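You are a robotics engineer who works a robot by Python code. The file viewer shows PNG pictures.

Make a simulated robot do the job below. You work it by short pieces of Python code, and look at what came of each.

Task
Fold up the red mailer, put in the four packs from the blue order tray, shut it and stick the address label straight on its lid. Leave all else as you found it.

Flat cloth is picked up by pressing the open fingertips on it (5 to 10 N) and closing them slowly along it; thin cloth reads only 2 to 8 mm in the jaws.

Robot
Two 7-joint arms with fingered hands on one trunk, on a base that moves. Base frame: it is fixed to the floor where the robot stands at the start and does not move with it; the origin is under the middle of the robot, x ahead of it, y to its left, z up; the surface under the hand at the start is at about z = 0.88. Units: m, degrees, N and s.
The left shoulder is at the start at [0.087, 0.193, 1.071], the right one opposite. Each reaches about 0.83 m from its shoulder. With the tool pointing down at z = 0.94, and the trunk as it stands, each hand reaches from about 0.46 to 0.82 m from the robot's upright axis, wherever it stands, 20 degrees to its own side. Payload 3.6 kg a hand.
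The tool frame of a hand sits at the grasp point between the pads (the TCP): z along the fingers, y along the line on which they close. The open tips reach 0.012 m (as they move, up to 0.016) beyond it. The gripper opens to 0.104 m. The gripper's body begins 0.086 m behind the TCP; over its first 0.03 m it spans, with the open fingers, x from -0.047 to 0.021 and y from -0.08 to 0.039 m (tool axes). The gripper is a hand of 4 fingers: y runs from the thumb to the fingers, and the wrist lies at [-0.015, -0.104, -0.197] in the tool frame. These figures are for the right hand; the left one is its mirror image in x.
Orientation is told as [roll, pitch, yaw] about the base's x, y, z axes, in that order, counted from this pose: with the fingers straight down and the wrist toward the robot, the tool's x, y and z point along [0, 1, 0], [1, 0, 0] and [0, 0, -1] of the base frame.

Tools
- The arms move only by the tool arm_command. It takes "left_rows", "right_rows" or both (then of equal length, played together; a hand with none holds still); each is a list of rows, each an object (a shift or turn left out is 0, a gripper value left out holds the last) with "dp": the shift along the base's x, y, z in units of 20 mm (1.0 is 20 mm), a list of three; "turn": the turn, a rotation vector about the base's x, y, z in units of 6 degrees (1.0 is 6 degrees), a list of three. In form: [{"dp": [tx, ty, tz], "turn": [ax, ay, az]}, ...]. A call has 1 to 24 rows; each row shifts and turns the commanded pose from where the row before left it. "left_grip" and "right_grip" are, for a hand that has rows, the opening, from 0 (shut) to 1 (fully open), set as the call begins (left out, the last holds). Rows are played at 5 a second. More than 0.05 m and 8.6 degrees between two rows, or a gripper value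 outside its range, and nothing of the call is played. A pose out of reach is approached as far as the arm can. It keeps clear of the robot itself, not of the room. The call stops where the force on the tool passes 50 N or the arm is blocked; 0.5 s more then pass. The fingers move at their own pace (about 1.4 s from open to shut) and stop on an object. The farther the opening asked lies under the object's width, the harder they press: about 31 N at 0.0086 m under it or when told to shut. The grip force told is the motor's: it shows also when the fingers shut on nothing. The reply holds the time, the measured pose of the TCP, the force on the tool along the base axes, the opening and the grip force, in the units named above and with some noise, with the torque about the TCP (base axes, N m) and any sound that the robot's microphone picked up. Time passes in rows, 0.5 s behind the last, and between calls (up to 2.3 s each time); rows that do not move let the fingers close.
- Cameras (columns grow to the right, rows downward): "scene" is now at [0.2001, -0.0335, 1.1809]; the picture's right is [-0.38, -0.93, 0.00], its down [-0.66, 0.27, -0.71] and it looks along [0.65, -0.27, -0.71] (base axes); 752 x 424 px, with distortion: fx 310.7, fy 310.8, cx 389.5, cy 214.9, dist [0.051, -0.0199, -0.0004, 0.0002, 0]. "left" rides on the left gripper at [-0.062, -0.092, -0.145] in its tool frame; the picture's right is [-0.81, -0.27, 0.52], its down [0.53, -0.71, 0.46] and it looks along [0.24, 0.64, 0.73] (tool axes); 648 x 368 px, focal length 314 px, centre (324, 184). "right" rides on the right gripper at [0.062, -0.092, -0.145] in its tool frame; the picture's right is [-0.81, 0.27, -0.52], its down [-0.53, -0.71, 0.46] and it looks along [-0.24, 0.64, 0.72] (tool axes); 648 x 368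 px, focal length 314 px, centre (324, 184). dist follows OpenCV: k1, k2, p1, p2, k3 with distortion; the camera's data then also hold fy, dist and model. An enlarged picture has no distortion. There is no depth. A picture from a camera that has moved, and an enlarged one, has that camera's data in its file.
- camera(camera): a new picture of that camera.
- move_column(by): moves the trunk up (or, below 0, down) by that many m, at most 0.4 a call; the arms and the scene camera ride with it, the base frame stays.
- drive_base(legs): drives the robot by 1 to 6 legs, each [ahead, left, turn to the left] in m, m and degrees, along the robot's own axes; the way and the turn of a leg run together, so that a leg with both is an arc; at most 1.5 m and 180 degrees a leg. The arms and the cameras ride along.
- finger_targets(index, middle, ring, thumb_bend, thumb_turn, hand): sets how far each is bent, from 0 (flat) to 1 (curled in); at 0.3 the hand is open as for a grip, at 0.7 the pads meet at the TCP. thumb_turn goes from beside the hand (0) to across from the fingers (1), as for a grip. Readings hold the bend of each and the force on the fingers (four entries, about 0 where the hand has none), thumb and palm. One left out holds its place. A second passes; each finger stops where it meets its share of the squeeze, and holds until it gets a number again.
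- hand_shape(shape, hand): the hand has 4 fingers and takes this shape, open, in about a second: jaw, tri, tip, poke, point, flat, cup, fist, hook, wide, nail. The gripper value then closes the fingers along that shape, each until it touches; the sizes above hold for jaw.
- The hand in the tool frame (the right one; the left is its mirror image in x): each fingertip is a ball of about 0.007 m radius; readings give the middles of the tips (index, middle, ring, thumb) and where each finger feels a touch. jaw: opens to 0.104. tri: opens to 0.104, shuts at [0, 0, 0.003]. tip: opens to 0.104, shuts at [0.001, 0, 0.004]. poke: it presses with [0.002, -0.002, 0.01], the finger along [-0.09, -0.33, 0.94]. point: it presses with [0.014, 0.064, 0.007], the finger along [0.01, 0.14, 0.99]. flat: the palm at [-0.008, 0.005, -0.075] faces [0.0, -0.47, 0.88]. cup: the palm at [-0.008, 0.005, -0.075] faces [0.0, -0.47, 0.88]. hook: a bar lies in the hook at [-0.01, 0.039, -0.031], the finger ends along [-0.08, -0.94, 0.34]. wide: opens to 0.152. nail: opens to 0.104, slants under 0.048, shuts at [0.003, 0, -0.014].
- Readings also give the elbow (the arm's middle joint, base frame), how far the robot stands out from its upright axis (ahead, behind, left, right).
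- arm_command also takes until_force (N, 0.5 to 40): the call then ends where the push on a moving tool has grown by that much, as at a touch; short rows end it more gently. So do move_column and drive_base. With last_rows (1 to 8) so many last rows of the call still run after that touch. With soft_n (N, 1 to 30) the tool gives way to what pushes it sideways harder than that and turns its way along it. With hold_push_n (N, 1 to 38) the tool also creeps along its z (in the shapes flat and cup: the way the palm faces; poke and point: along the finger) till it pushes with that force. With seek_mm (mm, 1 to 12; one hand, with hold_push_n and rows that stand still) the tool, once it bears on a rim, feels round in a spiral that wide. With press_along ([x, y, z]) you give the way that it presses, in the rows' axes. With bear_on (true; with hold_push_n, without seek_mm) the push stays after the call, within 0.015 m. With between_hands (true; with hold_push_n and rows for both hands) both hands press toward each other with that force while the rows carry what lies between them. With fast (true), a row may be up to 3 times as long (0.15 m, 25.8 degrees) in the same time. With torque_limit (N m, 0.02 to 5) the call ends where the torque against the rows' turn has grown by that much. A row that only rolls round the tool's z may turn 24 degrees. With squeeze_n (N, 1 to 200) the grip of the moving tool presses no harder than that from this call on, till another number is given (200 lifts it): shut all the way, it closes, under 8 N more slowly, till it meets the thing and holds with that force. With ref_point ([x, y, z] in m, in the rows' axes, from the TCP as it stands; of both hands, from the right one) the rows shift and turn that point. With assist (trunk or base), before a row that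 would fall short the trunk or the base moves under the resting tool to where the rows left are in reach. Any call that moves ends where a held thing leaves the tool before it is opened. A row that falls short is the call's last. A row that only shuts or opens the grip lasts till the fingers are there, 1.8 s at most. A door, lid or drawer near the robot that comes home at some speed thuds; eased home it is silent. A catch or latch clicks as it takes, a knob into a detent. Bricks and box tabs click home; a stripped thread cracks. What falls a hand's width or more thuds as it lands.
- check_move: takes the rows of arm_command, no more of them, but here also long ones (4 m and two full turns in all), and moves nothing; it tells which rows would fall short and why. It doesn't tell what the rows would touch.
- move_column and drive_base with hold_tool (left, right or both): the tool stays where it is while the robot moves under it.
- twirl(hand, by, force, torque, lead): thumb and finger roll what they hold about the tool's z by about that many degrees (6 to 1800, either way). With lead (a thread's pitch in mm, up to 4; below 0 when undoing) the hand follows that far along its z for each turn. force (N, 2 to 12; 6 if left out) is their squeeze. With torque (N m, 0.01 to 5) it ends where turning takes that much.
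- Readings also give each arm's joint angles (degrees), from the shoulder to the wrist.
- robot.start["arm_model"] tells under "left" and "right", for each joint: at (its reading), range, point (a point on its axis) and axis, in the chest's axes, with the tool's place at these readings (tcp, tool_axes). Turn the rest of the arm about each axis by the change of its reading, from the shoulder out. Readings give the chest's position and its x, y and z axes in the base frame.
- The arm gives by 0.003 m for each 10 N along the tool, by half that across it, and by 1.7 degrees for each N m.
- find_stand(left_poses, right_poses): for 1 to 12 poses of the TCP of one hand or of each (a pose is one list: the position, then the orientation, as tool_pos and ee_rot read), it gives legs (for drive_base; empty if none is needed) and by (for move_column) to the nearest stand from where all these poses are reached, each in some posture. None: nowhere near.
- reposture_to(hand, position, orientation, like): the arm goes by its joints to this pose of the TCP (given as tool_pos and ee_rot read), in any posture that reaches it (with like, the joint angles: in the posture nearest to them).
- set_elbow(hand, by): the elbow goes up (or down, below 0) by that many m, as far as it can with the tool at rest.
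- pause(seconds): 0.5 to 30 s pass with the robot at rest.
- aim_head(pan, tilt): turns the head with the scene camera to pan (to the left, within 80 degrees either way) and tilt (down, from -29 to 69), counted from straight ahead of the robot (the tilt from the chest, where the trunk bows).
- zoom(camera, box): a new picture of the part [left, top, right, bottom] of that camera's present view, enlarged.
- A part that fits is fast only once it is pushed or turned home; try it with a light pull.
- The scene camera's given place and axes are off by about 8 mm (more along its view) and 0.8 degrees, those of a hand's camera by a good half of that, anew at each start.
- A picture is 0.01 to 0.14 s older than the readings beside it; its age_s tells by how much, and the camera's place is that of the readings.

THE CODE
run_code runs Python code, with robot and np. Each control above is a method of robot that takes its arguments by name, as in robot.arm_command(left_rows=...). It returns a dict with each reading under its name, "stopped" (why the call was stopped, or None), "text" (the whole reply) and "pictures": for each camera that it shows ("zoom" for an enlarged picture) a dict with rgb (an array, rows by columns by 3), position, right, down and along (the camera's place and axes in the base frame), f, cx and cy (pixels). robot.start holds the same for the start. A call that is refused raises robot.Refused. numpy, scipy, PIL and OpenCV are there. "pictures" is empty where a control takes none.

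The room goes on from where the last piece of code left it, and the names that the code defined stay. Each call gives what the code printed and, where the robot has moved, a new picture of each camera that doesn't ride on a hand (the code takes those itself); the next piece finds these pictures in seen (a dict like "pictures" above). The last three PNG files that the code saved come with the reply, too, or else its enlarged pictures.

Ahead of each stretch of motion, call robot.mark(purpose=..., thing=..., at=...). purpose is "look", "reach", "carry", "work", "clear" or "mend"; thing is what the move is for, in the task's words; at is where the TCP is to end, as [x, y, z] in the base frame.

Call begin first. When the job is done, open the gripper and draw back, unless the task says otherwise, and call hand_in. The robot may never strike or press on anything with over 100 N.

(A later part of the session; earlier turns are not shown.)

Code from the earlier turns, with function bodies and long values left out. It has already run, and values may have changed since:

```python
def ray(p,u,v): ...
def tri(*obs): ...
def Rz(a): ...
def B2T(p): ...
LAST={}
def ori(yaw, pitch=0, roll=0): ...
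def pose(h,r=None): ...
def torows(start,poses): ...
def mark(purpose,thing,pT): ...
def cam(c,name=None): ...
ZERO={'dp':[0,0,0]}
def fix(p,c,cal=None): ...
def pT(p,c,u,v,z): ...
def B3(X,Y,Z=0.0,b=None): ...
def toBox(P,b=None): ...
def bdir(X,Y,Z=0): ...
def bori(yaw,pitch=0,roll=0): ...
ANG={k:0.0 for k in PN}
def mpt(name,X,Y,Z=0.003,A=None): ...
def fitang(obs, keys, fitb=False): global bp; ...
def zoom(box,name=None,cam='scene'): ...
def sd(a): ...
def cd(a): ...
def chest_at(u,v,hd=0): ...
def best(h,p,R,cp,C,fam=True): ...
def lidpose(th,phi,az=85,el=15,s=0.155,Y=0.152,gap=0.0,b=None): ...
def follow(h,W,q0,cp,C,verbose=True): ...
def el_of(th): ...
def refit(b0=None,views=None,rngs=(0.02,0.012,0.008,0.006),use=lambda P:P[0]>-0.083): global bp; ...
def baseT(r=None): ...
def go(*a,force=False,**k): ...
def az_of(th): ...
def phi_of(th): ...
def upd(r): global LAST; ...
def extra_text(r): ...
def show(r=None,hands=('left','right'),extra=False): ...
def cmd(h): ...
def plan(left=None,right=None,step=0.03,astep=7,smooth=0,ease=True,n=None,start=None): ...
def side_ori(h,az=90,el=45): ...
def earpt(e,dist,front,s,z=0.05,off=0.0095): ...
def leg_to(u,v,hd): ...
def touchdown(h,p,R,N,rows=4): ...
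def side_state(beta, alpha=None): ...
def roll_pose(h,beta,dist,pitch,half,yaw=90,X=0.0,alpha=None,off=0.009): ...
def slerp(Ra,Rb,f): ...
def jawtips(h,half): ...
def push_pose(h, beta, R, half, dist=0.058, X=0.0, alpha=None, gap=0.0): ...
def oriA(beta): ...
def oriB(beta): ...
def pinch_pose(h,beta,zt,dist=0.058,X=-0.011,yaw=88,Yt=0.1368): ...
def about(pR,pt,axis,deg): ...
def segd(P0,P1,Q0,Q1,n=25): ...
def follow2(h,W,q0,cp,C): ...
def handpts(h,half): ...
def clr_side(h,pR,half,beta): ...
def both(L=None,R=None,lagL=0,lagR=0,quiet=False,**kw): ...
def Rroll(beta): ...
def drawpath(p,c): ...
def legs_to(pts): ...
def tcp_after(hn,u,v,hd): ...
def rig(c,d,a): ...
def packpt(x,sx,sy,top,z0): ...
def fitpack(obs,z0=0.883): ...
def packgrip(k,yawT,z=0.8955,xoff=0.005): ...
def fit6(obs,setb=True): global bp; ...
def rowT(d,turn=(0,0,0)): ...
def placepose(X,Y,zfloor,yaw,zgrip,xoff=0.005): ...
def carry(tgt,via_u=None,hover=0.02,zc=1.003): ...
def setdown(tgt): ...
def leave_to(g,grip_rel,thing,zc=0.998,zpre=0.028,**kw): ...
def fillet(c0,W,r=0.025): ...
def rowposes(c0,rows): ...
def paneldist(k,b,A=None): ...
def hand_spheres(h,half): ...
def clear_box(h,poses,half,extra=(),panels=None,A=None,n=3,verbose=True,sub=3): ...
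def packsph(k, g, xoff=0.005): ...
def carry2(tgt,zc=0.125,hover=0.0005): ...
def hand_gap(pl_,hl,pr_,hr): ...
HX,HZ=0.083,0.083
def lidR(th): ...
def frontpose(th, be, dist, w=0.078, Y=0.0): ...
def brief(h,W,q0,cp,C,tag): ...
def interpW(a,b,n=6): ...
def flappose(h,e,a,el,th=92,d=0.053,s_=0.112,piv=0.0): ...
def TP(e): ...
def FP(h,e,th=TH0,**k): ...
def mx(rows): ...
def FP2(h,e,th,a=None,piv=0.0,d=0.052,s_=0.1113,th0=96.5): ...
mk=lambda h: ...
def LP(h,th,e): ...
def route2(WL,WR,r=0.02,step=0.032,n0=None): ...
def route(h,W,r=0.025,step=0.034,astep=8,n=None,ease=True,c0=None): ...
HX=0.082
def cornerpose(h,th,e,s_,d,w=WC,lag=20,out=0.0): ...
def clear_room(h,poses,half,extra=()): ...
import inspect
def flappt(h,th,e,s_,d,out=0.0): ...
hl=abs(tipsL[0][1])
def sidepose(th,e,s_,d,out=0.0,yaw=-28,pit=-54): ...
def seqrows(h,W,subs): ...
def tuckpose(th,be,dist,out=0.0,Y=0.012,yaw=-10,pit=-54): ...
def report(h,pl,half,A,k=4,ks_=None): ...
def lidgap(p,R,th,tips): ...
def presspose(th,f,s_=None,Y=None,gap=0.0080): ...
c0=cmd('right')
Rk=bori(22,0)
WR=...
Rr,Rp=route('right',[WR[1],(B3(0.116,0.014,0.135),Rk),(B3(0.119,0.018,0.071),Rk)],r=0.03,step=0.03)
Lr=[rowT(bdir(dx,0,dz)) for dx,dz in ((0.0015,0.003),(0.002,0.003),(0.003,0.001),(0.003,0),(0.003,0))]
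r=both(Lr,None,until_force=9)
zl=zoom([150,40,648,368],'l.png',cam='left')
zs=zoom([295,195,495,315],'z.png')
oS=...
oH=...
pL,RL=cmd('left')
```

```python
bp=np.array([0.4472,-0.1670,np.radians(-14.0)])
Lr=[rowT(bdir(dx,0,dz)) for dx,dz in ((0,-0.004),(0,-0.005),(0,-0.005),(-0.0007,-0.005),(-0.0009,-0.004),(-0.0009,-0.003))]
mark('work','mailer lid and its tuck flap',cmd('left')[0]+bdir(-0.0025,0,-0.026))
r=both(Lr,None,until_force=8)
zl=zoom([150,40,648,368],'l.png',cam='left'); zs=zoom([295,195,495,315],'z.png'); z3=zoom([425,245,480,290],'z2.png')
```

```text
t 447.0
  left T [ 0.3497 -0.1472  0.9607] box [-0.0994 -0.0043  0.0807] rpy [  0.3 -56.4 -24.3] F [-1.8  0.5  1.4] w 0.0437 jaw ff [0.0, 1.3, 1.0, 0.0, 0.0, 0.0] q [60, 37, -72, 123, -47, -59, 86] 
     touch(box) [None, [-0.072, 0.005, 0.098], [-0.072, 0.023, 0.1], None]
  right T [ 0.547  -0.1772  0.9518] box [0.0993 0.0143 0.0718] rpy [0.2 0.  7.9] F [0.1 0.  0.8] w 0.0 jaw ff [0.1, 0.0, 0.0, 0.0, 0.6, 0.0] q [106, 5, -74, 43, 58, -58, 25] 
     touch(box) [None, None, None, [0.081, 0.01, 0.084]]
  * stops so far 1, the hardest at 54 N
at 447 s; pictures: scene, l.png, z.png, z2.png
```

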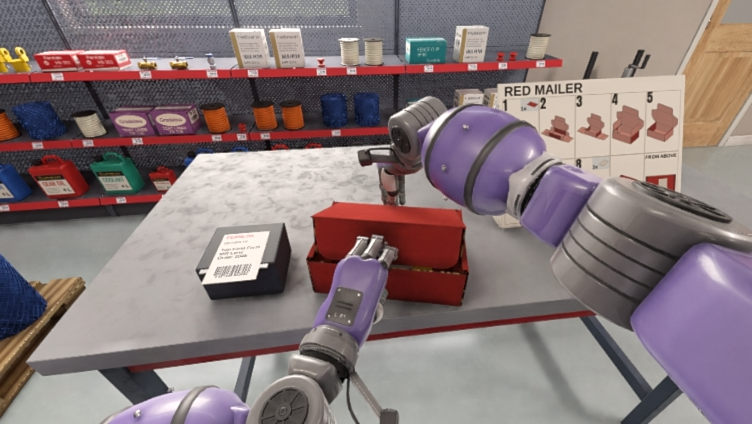

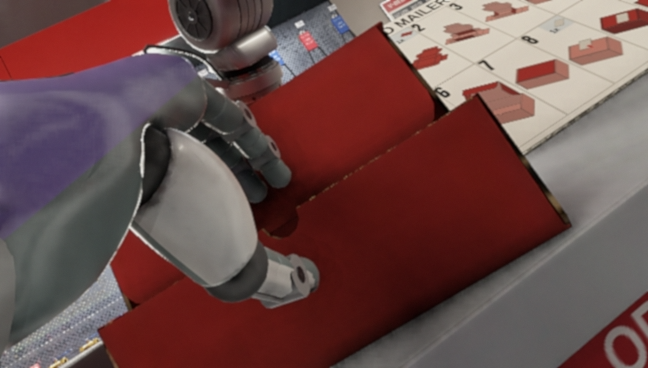

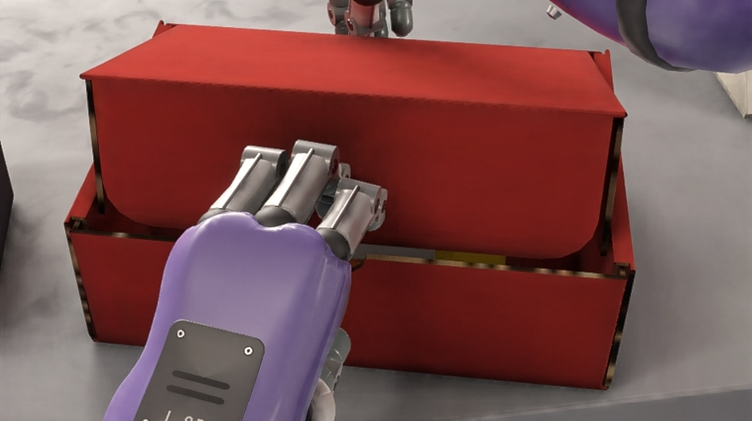

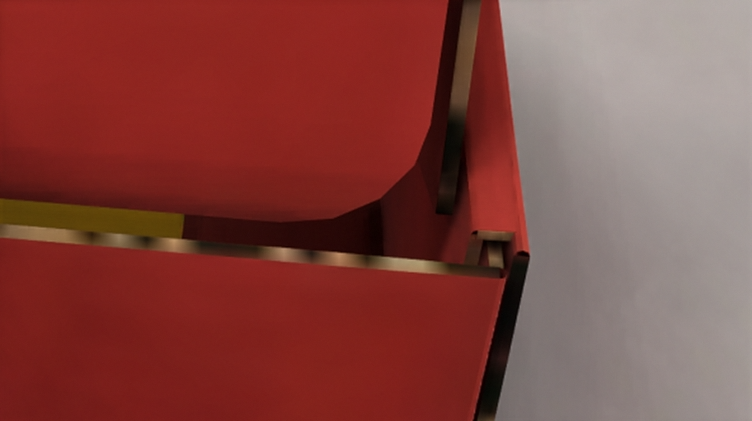

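```python
oS=[(zs,'scene','lid',0.322,0.1145,0,79,76),(zs,'scene','lid',0.322,-0.1145,0,626,116),(zs,'scene','F',-0.0815,0.123,0,93,341),(zs,'scene','F',-0.0815,-0.123,0,608,389),(zs,'scene','F',-0.163,0.123,0,68,232),(zs,'scene','F',-0.163,-0.123,0,630,279),(zs,'scene','tuck',0.398,-0.088,0,551,258)]
b_=bp.copy(); fitang(oS,['lid','tuck','F'],fitb=True); bp=b_; print(' tip outer',mpt('tuck',0.398,0,0.0).round(4))
Rbox=Rz(np.degrees(bp[2])); tipsR=np.array(LAST['right_fingertips']); print(tipsR)
th1=90-ANG['lid']
def presspose(th,R,s_=0.135,Y=-0.012,gap=0.0085):
    t=np.array([-cd(th),0,sd(th)]); n=np.array([sd(th),0,cd(th)])
    p=B3(*(np.array([HX,Y,HZ])+s_*t))-R@np.array([0,0,0.004]); g=min(lidgap(p,R,th,tipsR))
    return p+Rbox@n*(gap-g),R
Rq=bori(48,4,-4); c0=cmd('right')
WR=[(c0[0]+bdir(0.006,0,0.035),c0[1]),(B3(0.05,0.0,0.152),slerp(c0[1],Rq,0.5)),presspose(th1,Rq,gap=0.032),presspose(th1,Rq,gap=0.0135)]
Rr,Rp=route('right',WR,r=0.02,step=0.028); print(len(Rr),mx(Rr))
clear_box('right',Rp,0.008); print('hands',min(hand_gap(cmd('left'),hl,q,0.008)[0] if isinstance(hand_gap(cmd('left'),hl,q,0.008),tuple) else hand_gap(cmd('left'),hl,q,0.008) for q in Rp))
mark('reach','mailer lid',WR[-1][0])
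r=both(None,Rr)
if not r['stopped']:
    nn=Rbox@np.array([sd(th1),0,cd(th1)])
    r=both(None,[rowT(-nn*0.002)]*5,until_force=1.5)
zs=zoom([295,175,495,315],'z.png')
```

```text
blank [ 0.4454 -0.1682] -13.66
{'lid': np.float64(64.8), 'tuck': np.float64(109.2), 'F': np.float64(87.1)} res [ 1.5  0.3  0.1 -0.6  1.9  1.2 -1.6  0.6  0.9  0.4 -0.5 -0.  -2.3  0.1]
 tip outer [-0.0718  0.      0.0754]
[[ 0.0061  0.004   0.004 ]
 [-0.0109  0.0019  0.0022]
 [-0.0276  0.0045 -0.0001]
 [-0.0011 -0.0037  0.0017]]
9 (np.float64(0.025), np.float64(4.6))
 clear: 1:B/thb 3 2:B/thb 6 3:lid/thb 20 4:lid/thb 27 5:lid/thb 32 6:lid/thb 30 7:lid/thb 27 8:lid/thb 17 9:lid/thb 6
hands 0.049
t 449.2
  left T [ 0.3498 -0.1474  0.9603] box [-0.0993 -0.0045  0.0803] rpy [  0.2 -56.3 -24.5] F [-1.5  0.4  1. ] w 0.0436 jaw ff [0.0, 1.6, 0.3, 0.0, 0.1, 0.0] q [60, 37, -72, 122, -47, -59, 86] 
     touch(box) [None, [-0.071, 0.005, 0.096], None, None]
  right T [ 0.413  -0.1689  1.04  ] box [-0.0327 -0.0101  0.16  ] rpy [-4.3  3.9 33.8] F [0.2 0.1 0. ] w 0.0 jaw ff [0.0, 0.0, 0.0, 0.0, 0.1, 0.0] q [109, 24, -70, 88, 68, -76, 18] 
  * stops so far 1, the hardest at 54 N
   STOP: stopped in row 3 (right hand): the force on the tool changed by as much as was asked; the commanded pose now lies on the row's line, as far along as the tool got
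t 450.2
  left T [ 0.3501 -0.1444  0.9603] box [-0.0997 -0.0016  0.0803] rpy [  0.2 -56.2 -24.3] F [0.  0.4 1. ] w 0.044 jaw ff [0.0, 0.1, 0.1, 0.0, 0.0, 0.0] q [60, 37, -72, 122, -47, -59, 86] 
  right T [ 0.4118 -0.1682  1.038 ] box [-0.0341 -0.0097  0.158 ] rpy [-4.2  4.1 33.7] F [-0.4  0.3  0. ] w 0.0 jaw ff [0.0, 0.1, 0.0, 0.0, 0.0, 0.0] q [109, 24, -70, 88, 68, -76, 18] 
  * stops so far 1, the hardest at 54 N
at 450 s; pictures: scene, z.png
```

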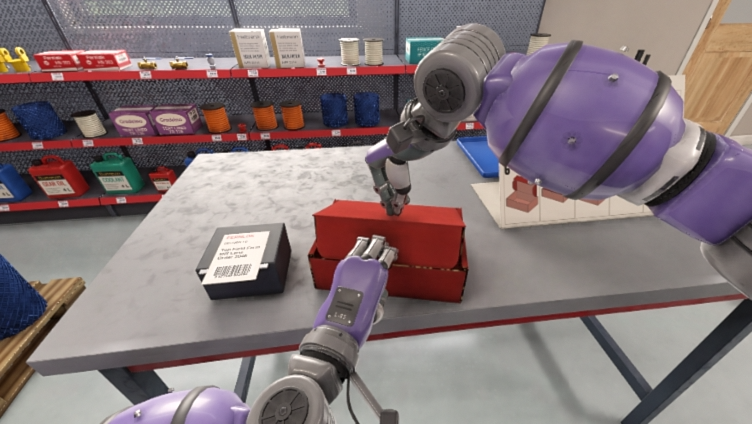

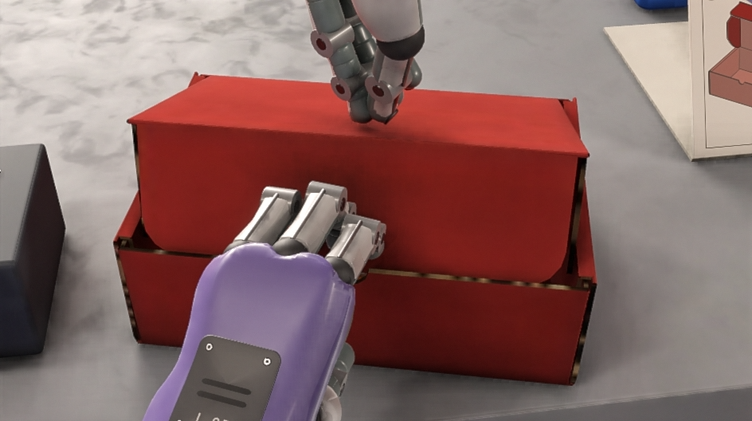

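```python
zs=zoom([295,195,495,315],'z.png')
```

```text
at 450 s; pictures: z.png
```

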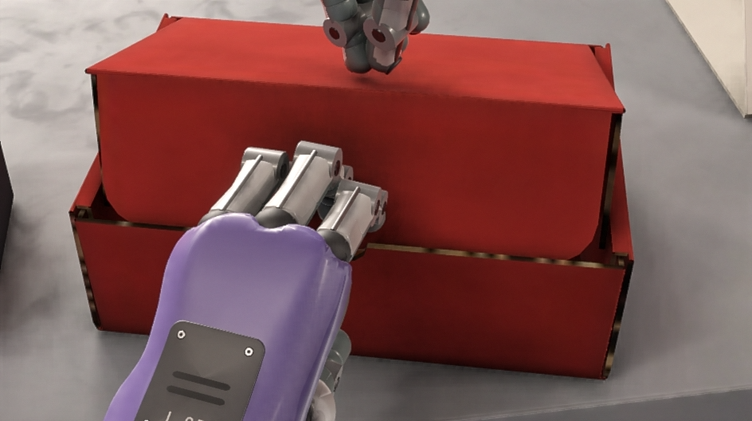

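```python
oS=[(zs,'scene','lid',0.322,0.1145,0,85,71),(zs,'scene','lid',0.322,-0.1145,0,624,111),(zs,'scene','F',-0.0815,0.123,0,100,330),(zs,'scene','F',-0.0815,-0.123,0,606,379),(zs,'scene','F',-0.163,0.123,0,73,220),(zs,'scene','F',-0.163,-0.123,0,629,269)]
fitang(oS,['lid','F'],fitb=True); bp=bp+np.array([0.0018,0.0012,np.radians(-0.35)]); print(bp[:2],np.degrees(bp[2]))
Rbox=Rz(np.degrees(bp[2])); th1=90-ANG['lid']; pR,RR=cmd('right'); print('gaps',lidgap(pR,RR,th1,tipsR))
fb=toBox(pR+RR@np.array([0,0,0.004])); s1=(fb-[HX,0,HZ])@np.array([-cd(th1),0,sd(th1)]); print(fb,s1)
ths=[22.5,20,17.5,15,12.5,10,8,6,4.5,3,2,1,0]
PB=[presspose(th,RR,s_=s1-0.004*min(1,(25-th)/15),Y=fb[1],gap=0.0085) for th in ths]
Rr=torows(cmd('right'),PB); print(mx(Rr),toBox(PB[-1][0]))
c0=cmd('left'); LW=(np.array([0.340,0.090,0.951]),ori(0,-80))
WL=[(c0[0]+bdir(-0.012,0.004,0.0),ori(-23,-60)),(np.array([0.335,-0.03,0.956]),ori(-12,-73)),LW]
Lr,Lp=route('left',WL,r=0.02,step=0.024,n=len(Rr)); print(len(Lr),mx(Lr))
clear_box('left',Lp,hl); clear_room('left',Lp,hl)
print([round(hand_gap(a,hl,b,0.008),3) for a,b in zip(Lp[1:],PB)])
print(robot.check_move(left_rows=Lr,right_rows=Rr)['text'])
```

```text
blank [ 0.4526 -0.17  ] -14.06
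{'lid': np.float64(65.6), 'F': np.float64(86.9)} res [ 1.1  0.2 -0.2 -0.2  0.9  0.7 -1.6  0.4  0.7  0.4 -1.  -0.1]
[ 0.4543529  -0.16877021] -14.405789912340126
gaps [0.0123, 0.0199, 0.0287, 0.0155]
[-0.04136148 -0.01043354  0.15402095] 0.141678141873635
(np.float64(0.009), np.float64(0.0)) [-0.05570575 -0.01002561  0.09617905]
13 (np.float64(0.02), np.float64(3.5))
 clear: 1:F/m 13 2:F/m 17 3:F/m 23 4:F/m 28 5:F/m 34 6:F/i 40 7:F/i 46 8:F/i 50 9:F/i 56 10:F/i 67 11:F/i 81 12:F/i 98 13:oL/i 112
 room left {'disp': (0.055, 13.0, 'i'), 'label': (0.03, 12.5, 'm'), 'table': (0.035, 12.5, 'thb'), 'card': (0.251, 0.0, 'i')}
Traceback (most recent call last):
  File "code211", line 12, in <module>
    print([round(hand_gap(a,hl,b,0.008),3) for a,b in zip(Lp[1:],PB)])
           ~~~~~^^^^^^^^^^^^^^^^^^^^^^^^^^
TypeError: type tuple doesn't define __round__ method
at 450 s; pictures: none, as the robot has not moved
```

```python
g_=[hand_gap(a,hl,b,0.008) for a,b in zip(Lp[1:],PB)]; print(g_)
assert min(x[0] for x in g_)>0.02
mark('work','mailer lid (press it shut)',PB[-1][0])
r=both(Lr,Rr)
zs=zoom([295,195,495,315],'z.png'); pr_=cam('right','r.png'); pl_=cam('left','l.png')
```

```text
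[(np.float64(0.054), 'i', 'thb'), (np.float64(0.059), 'i', 'i'), (np.float64(0.067), 'i', 'i'), (np.float64(0.079), 'i', 'i'), (np.float64(0.094), 'i', 'i'), (np.float64(0.11), 'i', 'i'), (np.float64(0.126), 'i', 'i2'), (np.float64(0.142), 'i', 'i2'), (np.float64(0.159), 'i', 'i3'), (np.float64(0.176), 'i', 'i3'), (np.float64(0.193), 'i', 'i3'), (np.float64(0.212), 'i', 'i3'), (np.float64(0.22), 'i', 'i3')]
t 453.3
  left T [0.3392 0.0891 0.9514] box [-0.1757  0.2211  0.0714] rpy [ -0.2 -80.   -0.1] F [0.6 0.4 0.2] w 0.0439 jaw ff [0.0, 0.0, 0.0, 0.1, 0.0, 0.1] q [41, 58, -68, 115, -87, -82, 120] 
  right T [ 0.3983 -0.1645  0.9752] box [-0.0554 -0.0098  0.0952] rpy [-4.2  3.9 33.9] F [1.5 0.1 1.1] w 0.0 jaw ff [0.0, 0.0, 0.0, 0.1, 0.0, 0.1] q [102, 26, -73, 93, 62, -72, 22] 
  * stops so far 1, the hardest at 54 N
at 453 s; pictures: scene, z.png, r.png, l.png
```

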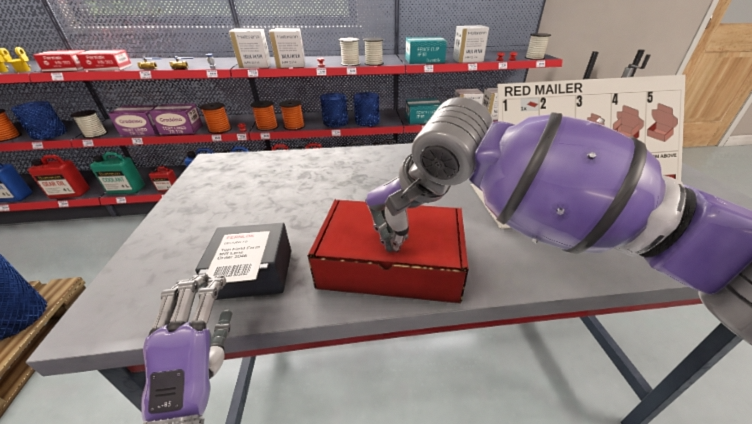

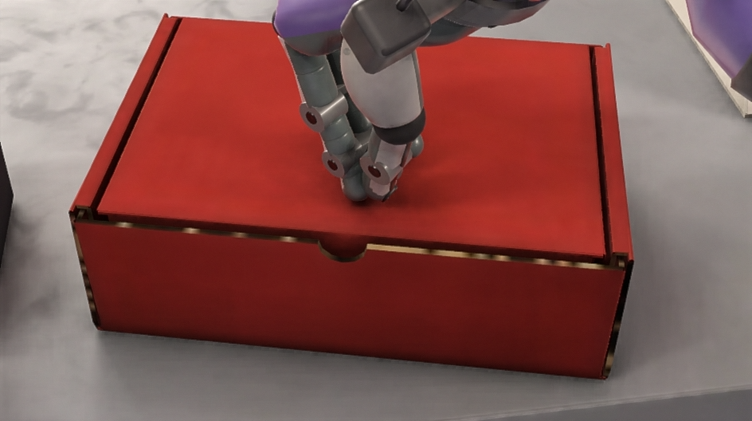

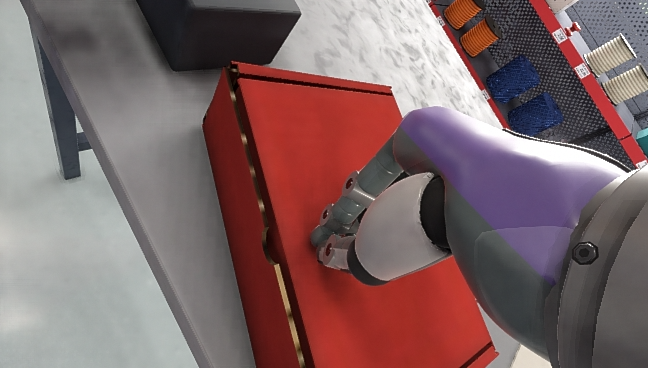

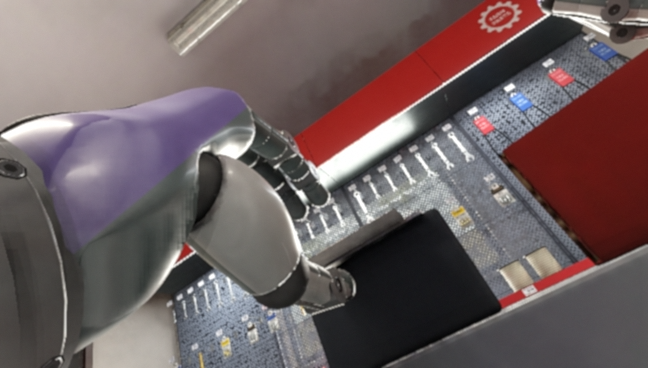

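```python
r=both(None,[rowT((0,0,-0.0012))]*6,until_force=6)
print(LAST['text'][-700:])
zs=zoom([295,195,495,315],'z.png'); zr=zoom([180,40,420,176],'r.png',cam='right')
```

```text
STOP: stopped in row 6 (right hand): the force on the tool changed by as much as was asked; the commanded pose now lies on the row's line, as far along as the tool got
t 455.2
  left T [0.3388 0.089  0.9514] box [-0.1761  0.2209  0.0714] rpy [ -0.2 -80.   -0.1] F [-0.5  0.2 -0.1] w 0.0439 jaw ff [0.0, 0.1, 0.1, 0.0, 0.0, 0.1] q [41, 58, -68, 116, -87, -83, 120] 
  right T [ 0.3992 -0.1638  0.972 ] box [-0.0547 -0.0089  0.092 ] rpy [-4.3  3.6 33.8] F [-1.2  0.1  1. ] w 0.0 jaw ff [0.1, 0.0, 0.1, 0.1, 0.0, 0.1] q [101, 26, -73, 93, 61, -72, 21] 
  * stops so far 1, the hardest at 54 N
0.0001], [-0.0011, -0.0037, 0.0017]]
right_joint angles: [101.3, 26.5, -72.6, 93.2, 61.3, -71.5, 21.4]
right_elbow: [-0.0353, -0.4583, 1.1269]
right joints allow a turn about the tool's z of: [140.0, -80.0]
trunk travel left (down, up): [-0.425, 0.111]
robot x, y, heading: [-0.1828, -0.0149, -30.1]
stands out: [0.626, 0.26, 0.515, 0.378]
chest position: [-0.1441, -0.0378, 1.2017]
chest axes: [[0.7793, -0.4477, -0.4385], [0.4981, 0.8671, 0.0], [0.3802, -0.2184, 0.8987]]
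head pan, tilt: [0.1, 36.0]
stops so far: 1, the hardest at 54 N
stopped in row 6 (right hand): the force on the tool changed by as much as was asked; the commanded pose now lies on the row's line, as far along as the tool got
at 455 s; pictures: scene, z.png, r.png
```

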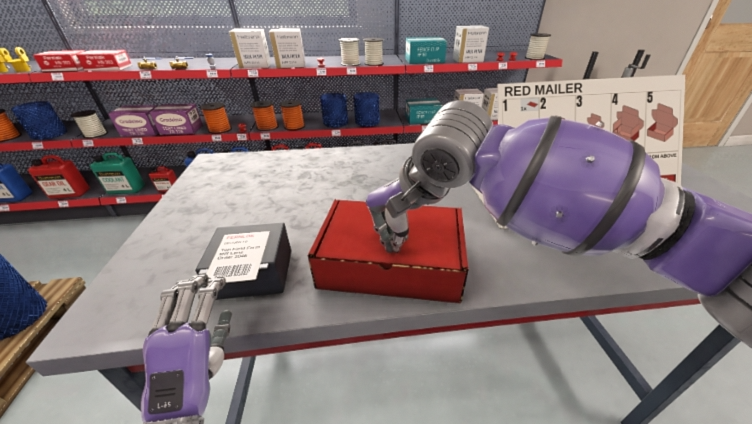

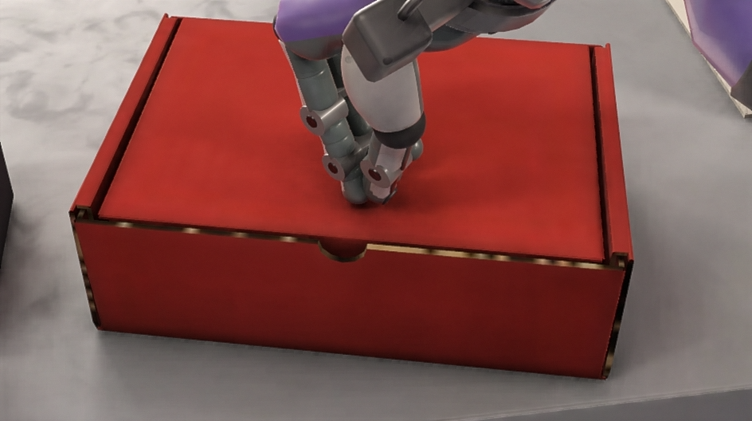

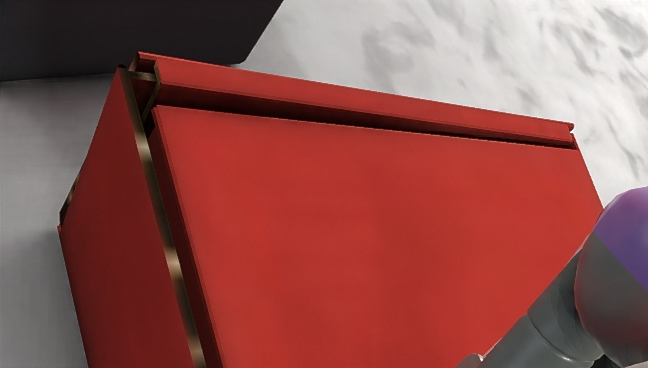

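```python
zs=zoom([180,210,310,310],'z.png'); zl=zoom([280,170,460,300],'l.png',cam='left'); pr_=cam('right','r.png')
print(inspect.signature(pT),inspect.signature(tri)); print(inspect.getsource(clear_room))
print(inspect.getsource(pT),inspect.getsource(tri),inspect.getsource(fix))
```

```text
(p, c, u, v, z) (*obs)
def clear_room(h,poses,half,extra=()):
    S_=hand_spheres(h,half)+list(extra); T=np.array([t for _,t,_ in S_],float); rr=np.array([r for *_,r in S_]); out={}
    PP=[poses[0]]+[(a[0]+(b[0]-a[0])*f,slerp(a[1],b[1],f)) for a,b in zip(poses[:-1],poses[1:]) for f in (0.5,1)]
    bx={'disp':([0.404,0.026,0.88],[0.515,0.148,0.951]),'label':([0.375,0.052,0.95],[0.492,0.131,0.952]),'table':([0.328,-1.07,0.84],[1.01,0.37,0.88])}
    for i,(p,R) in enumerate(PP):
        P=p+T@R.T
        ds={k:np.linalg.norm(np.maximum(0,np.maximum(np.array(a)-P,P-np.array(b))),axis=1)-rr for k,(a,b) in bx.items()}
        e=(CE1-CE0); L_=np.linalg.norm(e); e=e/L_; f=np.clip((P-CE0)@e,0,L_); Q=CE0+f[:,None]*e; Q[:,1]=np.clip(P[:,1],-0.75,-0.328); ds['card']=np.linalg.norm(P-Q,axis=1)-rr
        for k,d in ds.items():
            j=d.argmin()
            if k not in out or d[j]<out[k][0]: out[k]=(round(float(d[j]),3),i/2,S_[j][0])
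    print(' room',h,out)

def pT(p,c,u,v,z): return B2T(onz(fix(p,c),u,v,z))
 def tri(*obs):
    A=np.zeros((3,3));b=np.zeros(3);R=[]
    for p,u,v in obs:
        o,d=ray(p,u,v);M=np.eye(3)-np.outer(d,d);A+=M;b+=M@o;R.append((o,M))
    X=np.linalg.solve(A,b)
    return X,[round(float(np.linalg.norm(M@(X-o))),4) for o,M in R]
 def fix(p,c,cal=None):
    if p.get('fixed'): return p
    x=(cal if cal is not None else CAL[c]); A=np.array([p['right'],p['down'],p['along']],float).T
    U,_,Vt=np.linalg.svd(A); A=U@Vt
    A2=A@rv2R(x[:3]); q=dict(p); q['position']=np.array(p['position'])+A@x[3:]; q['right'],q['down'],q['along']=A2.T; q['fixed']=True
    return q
at 455 s; pictures: z.png, l.png, r.png
```

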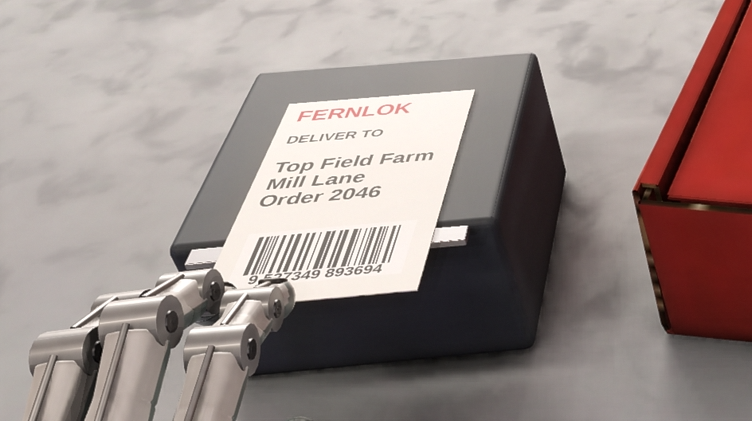

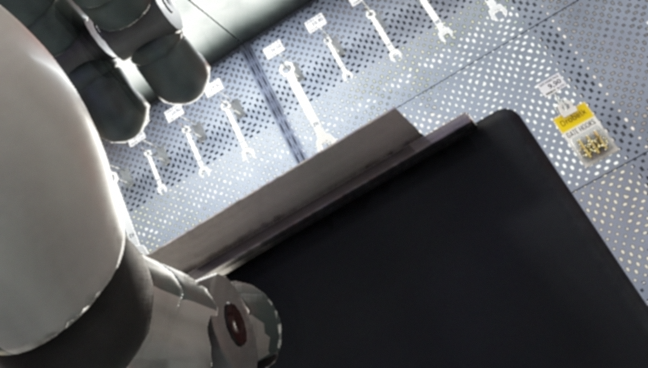

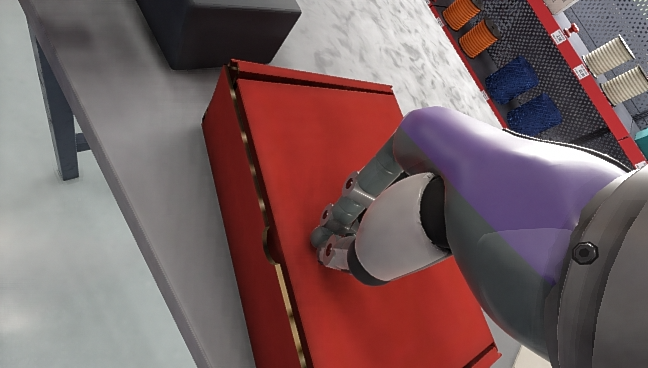

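```python
fs,fl=fix(zs,'scene'),fix(zl,'left')
X,e=tri((fs,418,291),(fl,395,108)); print('near right corner',B2T(X).round(4),e)
X2,e=tri((fs,466,238),(fl,466,114)); print('bar front top right',B2T(X2).round(4),e)
zc=B2T(X)[2]
for nm,uv in (('NR',(418,291)),('FR',(474,90)),('FL',(289,103)),('left edge',(216,265)),('near edge',(300,300)),('bar back R',(467,226)),('bar front R',(466,238)),('bar front L',(186,262))):
    print(nm,pT(zs,'scene',*uv,zc).round(4))
# near edge as seen by the left camera, taken at the triangulated u
def onu(p,u_,v_,U):
    o,d=ray(p,u_,v_); o,d=B2T(o),B2T(d); return o+d*(U-o[0])/d[0]
print([onu(fl,a,b,B2T(X)[0]).round(4) for a,b in ((395,108),(270,183),(150,255))])
pL,RL=pose('left'); print([(pL+RL@np.array(t)).round(4) for t in LAST['left_fingertips']])
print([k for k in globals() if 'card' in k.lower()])
import glob,os; print(sorted(glob.glob('*.png'),key=os.path.getmtime)[:60], os.getcwd())
```

```text
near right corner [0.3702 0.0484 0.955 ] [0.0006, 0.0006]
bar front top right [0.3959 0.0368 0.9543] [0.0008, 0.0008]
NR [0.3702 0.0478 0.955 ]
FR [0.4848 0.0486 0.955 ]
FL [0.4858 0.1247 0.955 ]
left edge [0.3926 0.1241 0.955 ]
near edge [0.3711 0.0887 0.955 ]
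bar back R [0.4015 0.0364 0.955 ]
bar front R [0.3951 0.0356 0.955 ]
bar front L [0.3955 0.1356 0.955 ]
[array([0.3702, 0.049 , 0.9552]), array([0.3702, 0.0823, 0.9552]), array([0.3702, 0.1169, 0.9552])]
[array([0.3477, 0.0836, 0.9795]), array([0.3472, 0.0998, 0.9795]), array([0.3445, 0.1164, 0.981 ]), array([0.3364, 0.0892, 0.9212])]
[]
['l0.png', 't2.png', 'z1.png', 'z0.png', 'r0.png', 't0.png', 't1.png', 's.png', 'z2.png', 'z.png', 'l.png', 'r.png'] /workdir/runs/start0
at 455 s; pictures: none, as the robot has not moved
```

```python
zc_=zoom([495,70,700,235],'z.png')
```

```text
at 455 s; pictures: z.png
```

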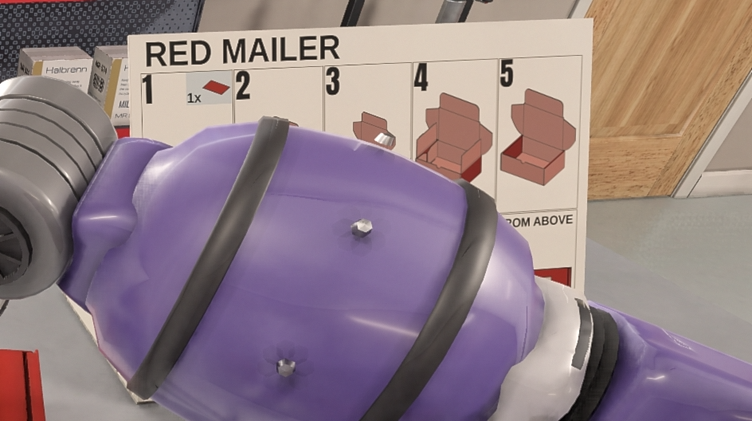

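```python
ANG.update(lid=91.3,tuck=90)
Rw=bori(75,6,-3); c0=cmd('right')
WR=[(c0[0]+[0,0,0.03],c0[1]),(B3(0.045,-0.085,0.135),Rw)]
PG=(np.array([0.3795,0.086,0.9545]),ori(0,-84))
WL=[PG]
o=route2(WL,WR,step=0.03); Lr,Rr=o['left'][0],o['right'][0]; print(len(Lr),mx(Lr),mx(Rr))
print([(PG[0]+PG[1]@np.array(t)).round(4) for t in LAST['left_fingertips']]); clear_room('left',o['left'][1],hl); clear_room('right',o['right'][1],0.008)
mark('reach','address label',PG[0])
r=both(Lr,Rr)
zs=zoom([180,210,310,310],'z.png'); zl=zoom([260,130,520,330],'l.png',cam='left'); pr_=cam('right','r.png')
```

```text
7 (np.float64(0.007), np.float64(0.7)) (np.float64(0.025), np.float64(5.4))
[array([0.3864, 0.0806, 0.9831]), array([0.3859, 0.0968, 0.9831]), array([0.383 , 0.1134, 0.9844]), array([0.3792, 0.0862, 0.9242])]
 room left {'disp': (0.018, 7.0, 'thb'), 'label': (0.017, 7.0, 'thb'), 'table': (0.029, 7.0, 'thb3'), 'card': (0.436, 7.0, 'thb')}
 room right {'disp': (0.164, 0.0, 'i3'), 'label': (0.188, 0.0, 'i3'), 'table': (0.08, 0.0, 'i'), 'card': (0.099, 7.0, 'r')}
t 456.9
  left T [0.3806 0.0874 0.954 ] box [-0.1352  0.2297  0.074 ] rpy [ -0.9 -83.8   0.9] F [-0.1 -0.2  0.1] w 0.0439 jaw ff [0.0, 0.1, 0.0, 0.0, 0.0, 0.1] q [45, 54, -66, 107, -89, -80, 124] 
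  right T [ 0.4756 -0.2642  1.0179] box [ 0.0443 -0.0871  0.1379] rpy [-2.5  6.1 60.8] F [-0.1 -0.8  0.6] w 0.0 jaw ff [0.0, 0.0, 0.0, 0.0, 0.0, 0.0] q [109, 19, -64, 48, 88, -79, -44] 
  * stops so far 1, the hardest at 54 N
at 457 s; pictures: scene, z.png, l.png, r.png
```

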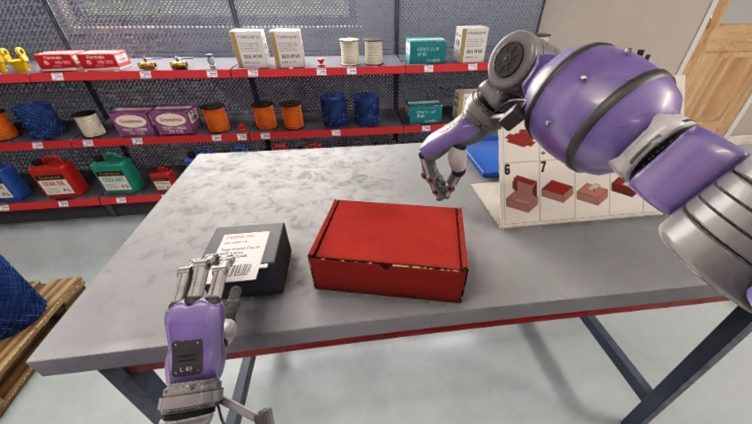

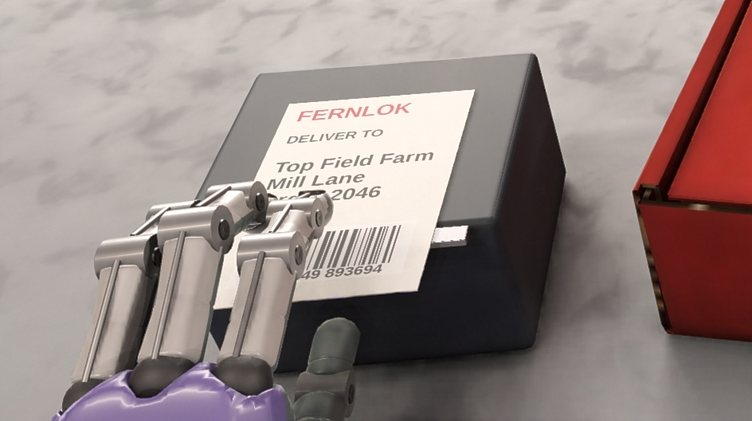

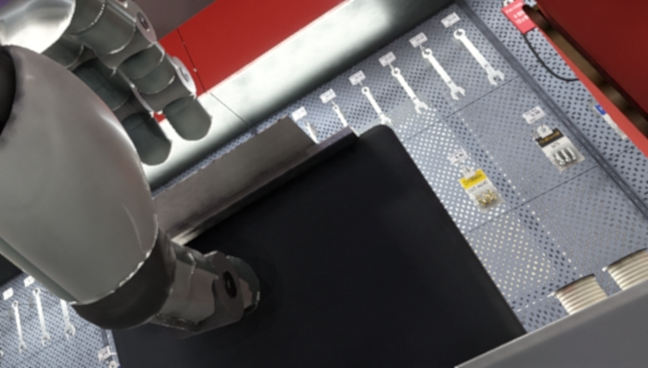

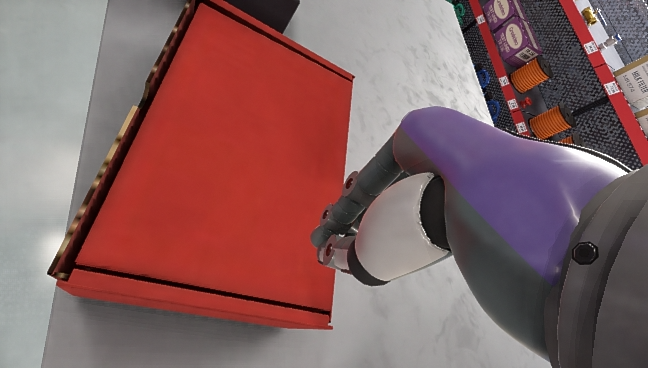

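```python
fl2=fix(zl,'left'); fs2=fix(zs,'scene')
pL,RL=pose('left')
for nm,ob in (('corner L+L',((fl,395,108),(fl2,290,117))),('corner all',((fl,395,108),(fl2,290,117),(fs2,418,291))),('bar L+L',((fl,466,114),(fl2,349,127))),('bar all',((fl,466,114),(fl2,349,127),(fs2,466,238)))):
    X,e=tri(*ob); X=B2T(X); print(nm,X.round(4),e,'tool',((X-pL)@RL).round(4))
```

```text
corner L+L [0.3844 0.0507 0.9606] [0.0003, 0.0003] tool [-0.0367  0.0069  0.0031]
corner all [0.3712 0.0488 0.9543] [0.0013, 0.0011, 0.0005] tool [-0.0386 -0.0008 -0.0094]
bar L+L [0.4061 0.0384 0.9578] [0.0005, 0.0005] tool [-0.049   0.0065  0.0249]
bar all [0.3966 0.0374 0.9538] [0.0009, 0.001, 0.0011] tool [-0.05    0.0015  0.0159]
at 457 s; pictures: none, as the robot has not moved
```

```python
r=upd(robot.arm_command(left_rows=[ZERO],left_grip=0.0,squeeze_n=9)); show(r,hands=['left'],extra=True); print(r['left_grip_force'] if 'left_grip_force' in r else [k for k in r if 'grip' in k])
zs=zoom([180,210,310,310],'z.png'); zl=zoom([260,130,520,330],'l.png',cam='left')
```

```text
t 459.0
  left T [0.3797 0.0881 0.9568] box [-0.1362  0.2302  0.0768] rpy [ -1.8 -84.6   1.7] F [-0.4 -0.   1.2] w 0.0 jaw ff [6.8, 0.9, 2.1, 0.1, 5.3, 0.0] q [45, 53, -66, 106, -89, -80, 124] 
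     touch(box) [[-0.131, 0.225, 0.076], [-0.136, 0.242, 0.076], [-0.142, 0.258, 0.076], [-0.134, 0.23, 0.075]]
     bend [0.68, 0.7, 0.71, 0.7, 1.0] tips [[-0.0065, 0.0033, 0.0048], [0.0107, 0.0056, 0.0038], [0.0282, 0.0053, 0.0008], [-0.0011, -0.0071, 0.0038]]
  * stops so far 1, the hardest at 54 N
['left_gripper_width', 'right_gripper_width']
at 459 s; pictures: scene, z.png, l.png
```

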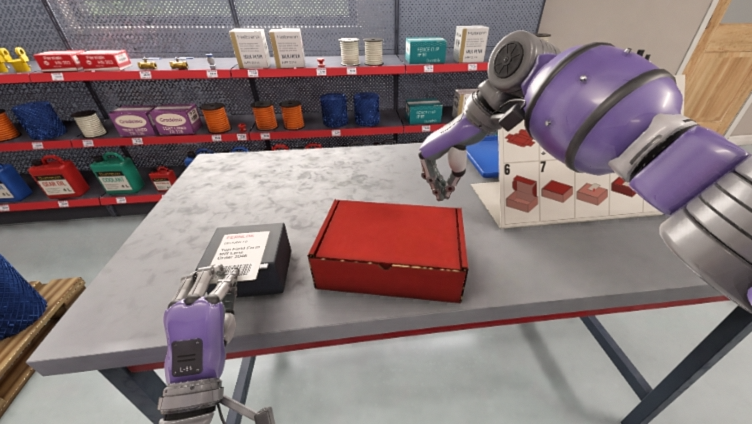

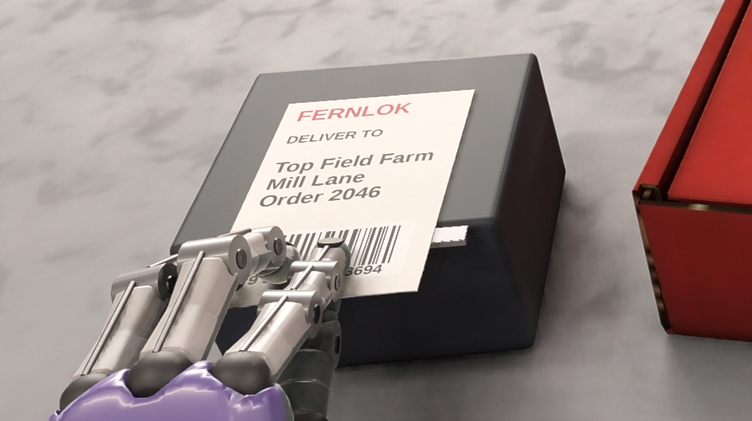

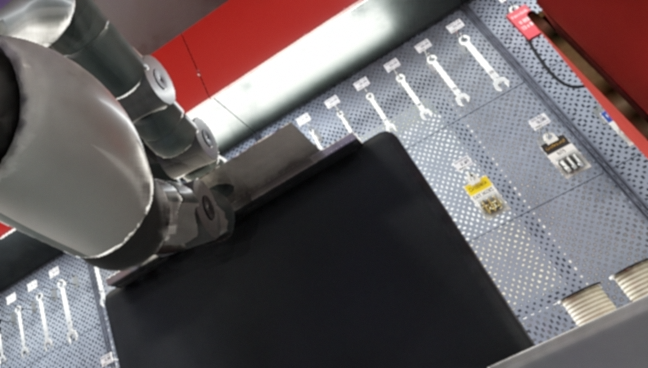

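```python
c0=cmd('left')
PP=[(c0[0]+np.array([-0.0008*k,0,0.005*k]),ori(0,-84+2.4*k)) for k in range(1,8)]
mark('work','address label (peel it off)',PP[-1][0])
r=both(torows(c0,PP),None,until_force=10)
show(r,hands=['left'],extra=True)
zs=zoom([180,190,310,290],'z.png'); zl=cam('left','l.png')
```

```text
t 460.8
  left T [0.3745 0.0875 0.9892] box [-0.1411  0.2283  0.1092] rpy [  0.4 -66.8  -0.2] F [0.  0.4 0.3] w 0.0 jaw ff [6.3, 0.8, 1.5, 0.0, 8.3, 0.0] q [47, 63, -61, 128, -62, -72, 106] 
     touch(box) [[-0.135, 0.222, 0.107], [-0.141, 0.24, 0.107], [-0.148, 0.254, 0.107], [-0.139, 0.227, 0.107]]
  right T [ 0.4755 -0.2645  1.0179] box [ 0.0443 -0.0875  0.1379] rpy [-2.8  6.3 60.7] F [ 0.4 -0.2  0. ] w 0.0 jaw ff [0.0, 0.1, 0.1, 0.1, 0.0, 0.0] q [109, 19, -64, 48, 88, -79, -43] 
  * stops so far 1, the hardest at 54 N
t 460.8
  left T [0.3745 0.0875 0.9892] box [-0.1411  0.2283  0.1092] rpy [  0.4 -66.8  -0.2] F [0.  0.4 0.3] w 0.0 jaw ff [6.3, 0.8, 1.5, 0.0, 8.3, 0.0] q [47, 63, -61, 128, -62, -72, 106] 
     touch(box) [[-0.135, 0.222, 0.107], [-0.141, 0.24, 0.107], [-0.148, 0.254, 0.107], [-0.139, 0.227, 0.107]]
     bend [0.7, 0.71, 0.71, 0.7, 1.0] tips [[-0.0076, 0.0033, 0.0046], [0.0111, 0.0048, 0.0028], [0.0262, 0.0029, -0.0003], [-0.0011, -0.0071, 0.0038]]
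  * stops so far 1, the hardest at 54 N
at 461 s; pictures: scene, z.png, l.png
```

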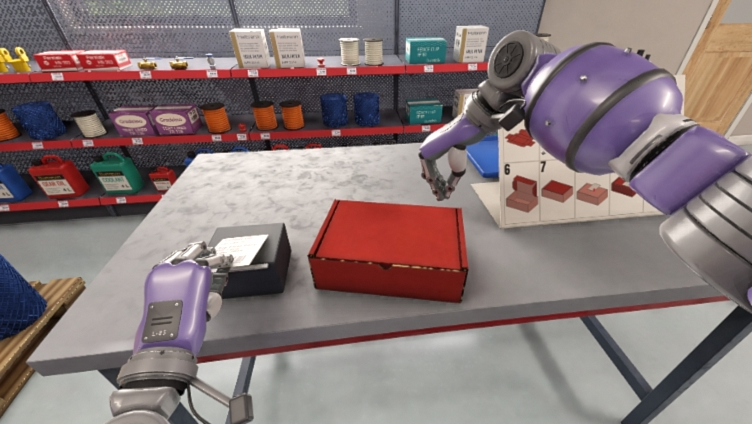

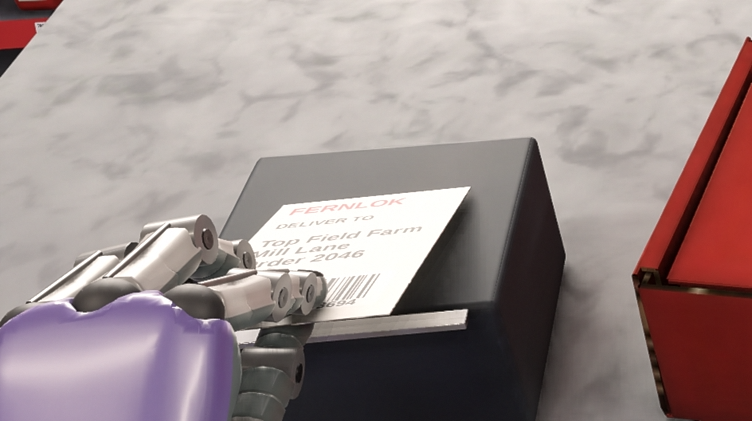

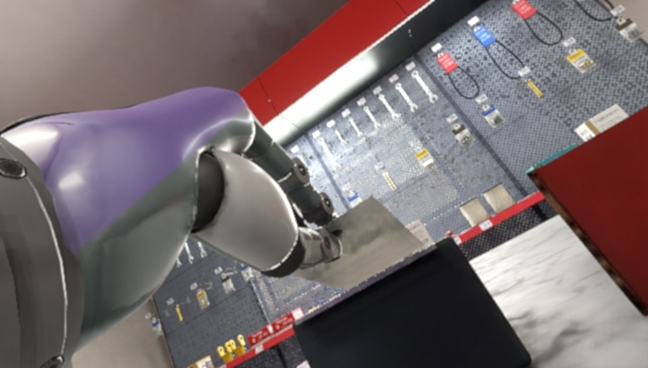

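```python
c0=cmd('left'); Rl=bori(0,-66)
HOV=(B3(-0.040,-0.020,0.145),Rl)
WL=[(c0[0]+[0.001,-0.006,0.036],ori(-1,-67)),(np.array([0.395,-0.06,1.03]),ori(-9,-66.5)),HOV]
Lr,Lp=route('left',WL,r=0.025,step=0.028); print(len(Lr),mx(Lr))
LAB=[('lab%d'%i,[x,-0.001,z],0.001) for i,(x,z) in enumerate([(-0.04,0.106),(0.04,0.106),(0,0.106),(-0.04,0.05),(-0.04,-0.009)])]
clear_box('left',Lp,0.008,extra=LAB); clear_room('left',Lp,0.008,extra=LAB); print(hand_gap(Lp[-1],0.008,cmd('right'),0.008))
mark('carry','address label',B3(-0.040,-0.020,0.123))
r=both(Lr,None)
zs=zoom([295,175,495,315],'z.png'); pl_=cam('left','l.png'); pr_=cam('right','r.png')
```

```text
12 (np.float64(0.027), np.float64(1.6))
 clear: 1:oL/lab3 73 2:sL/lab3 70 3:oL/lab0 46 4:sL/lab0 24 5:sL/lab0 18 6:sL/lab2 19 7:sL/lab2 19 8:sL/lab1 19 9:lid/lab0 20 10:lid/lab0 18 11:lid/lab0 17 12:lid/lab0 16
 room left {'disp': (-0.001, 0.0, 'lab0'), 'label': (0.001, 0.5, 'lab2'), 'table': (0.065, 0.0, 'lab0'), 'card': (0.118, 12.0, 'lab0')}
(np.float64(0.07), 'i', 'i3')
t 463.7
  left T [ 0.4097 -0.1796  1.0277] box [-0.0405 -0.0216  0.1477] rpy [  0.5 -65.9 -14.9] F [-1.1  0.3  0.9] w 0.0 jaw ff [7.4, 0.5, 1.4, 0.0, 9.4, 0.0] q [66, 23, -69, 111, -52, -66, 82] 
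     touch(box) [[-0.037, -0.03, 0.144], [-0.038, -0.01, 0.144], [-0.041, 0.006, 0.146], [-0.039, -0.023, 0.144]]
  right T [ 0.4755 -0.2643  1.018 ] box [ 0.0443 -0.0873  0.138 ] rpy [-2.8  6.3 60.7] F [ 0.4 -0.3 -0.7] w 0.0 jaw ff [0.1, 0.0, 0.1, 0.0, 0.0, 0.0] q [109, 19, -64, 48, 88, -79, -44] 
  * stops so far 1, the hardest at 54 N
at 464 s; pictures: scene, z.png, l.png, r.png
```

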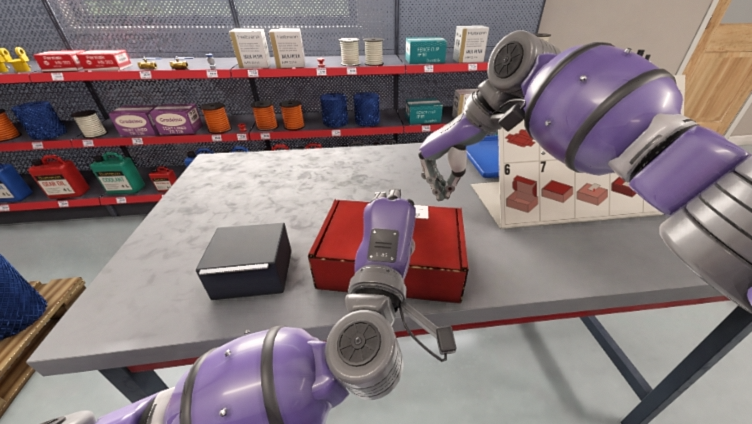

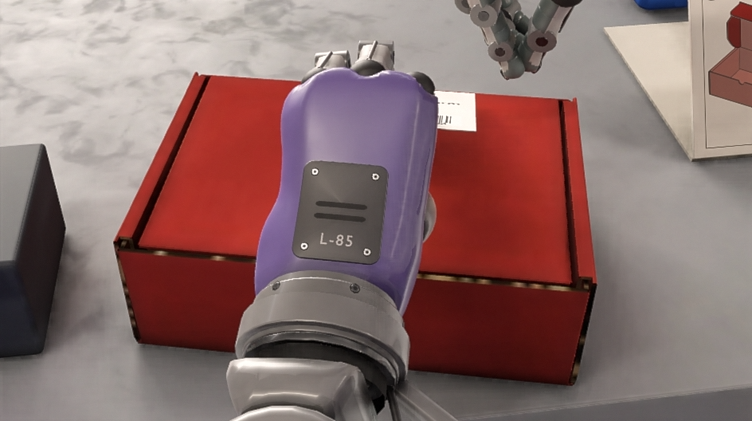

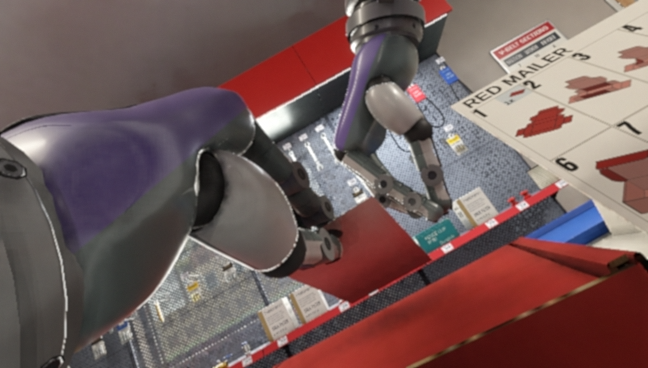

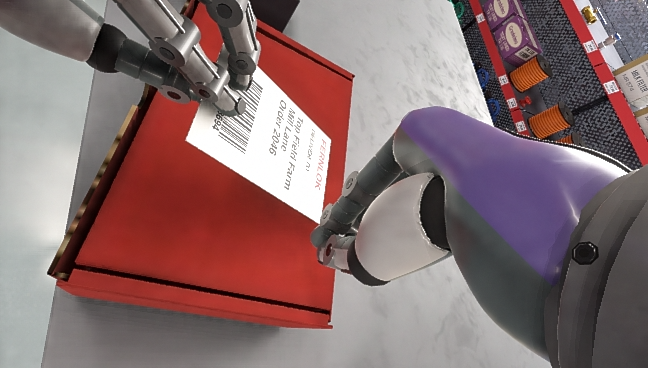

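```python
zr=zoom([160,50,380,240],'r.png',cam='right'); zl=zoom([280,180,470,320],'l.png',cam='left'); zs2=zoom([400,190,480,235],'z.png')
```

```text
at 464 s; pictures: r.png, l.png, z.png
```

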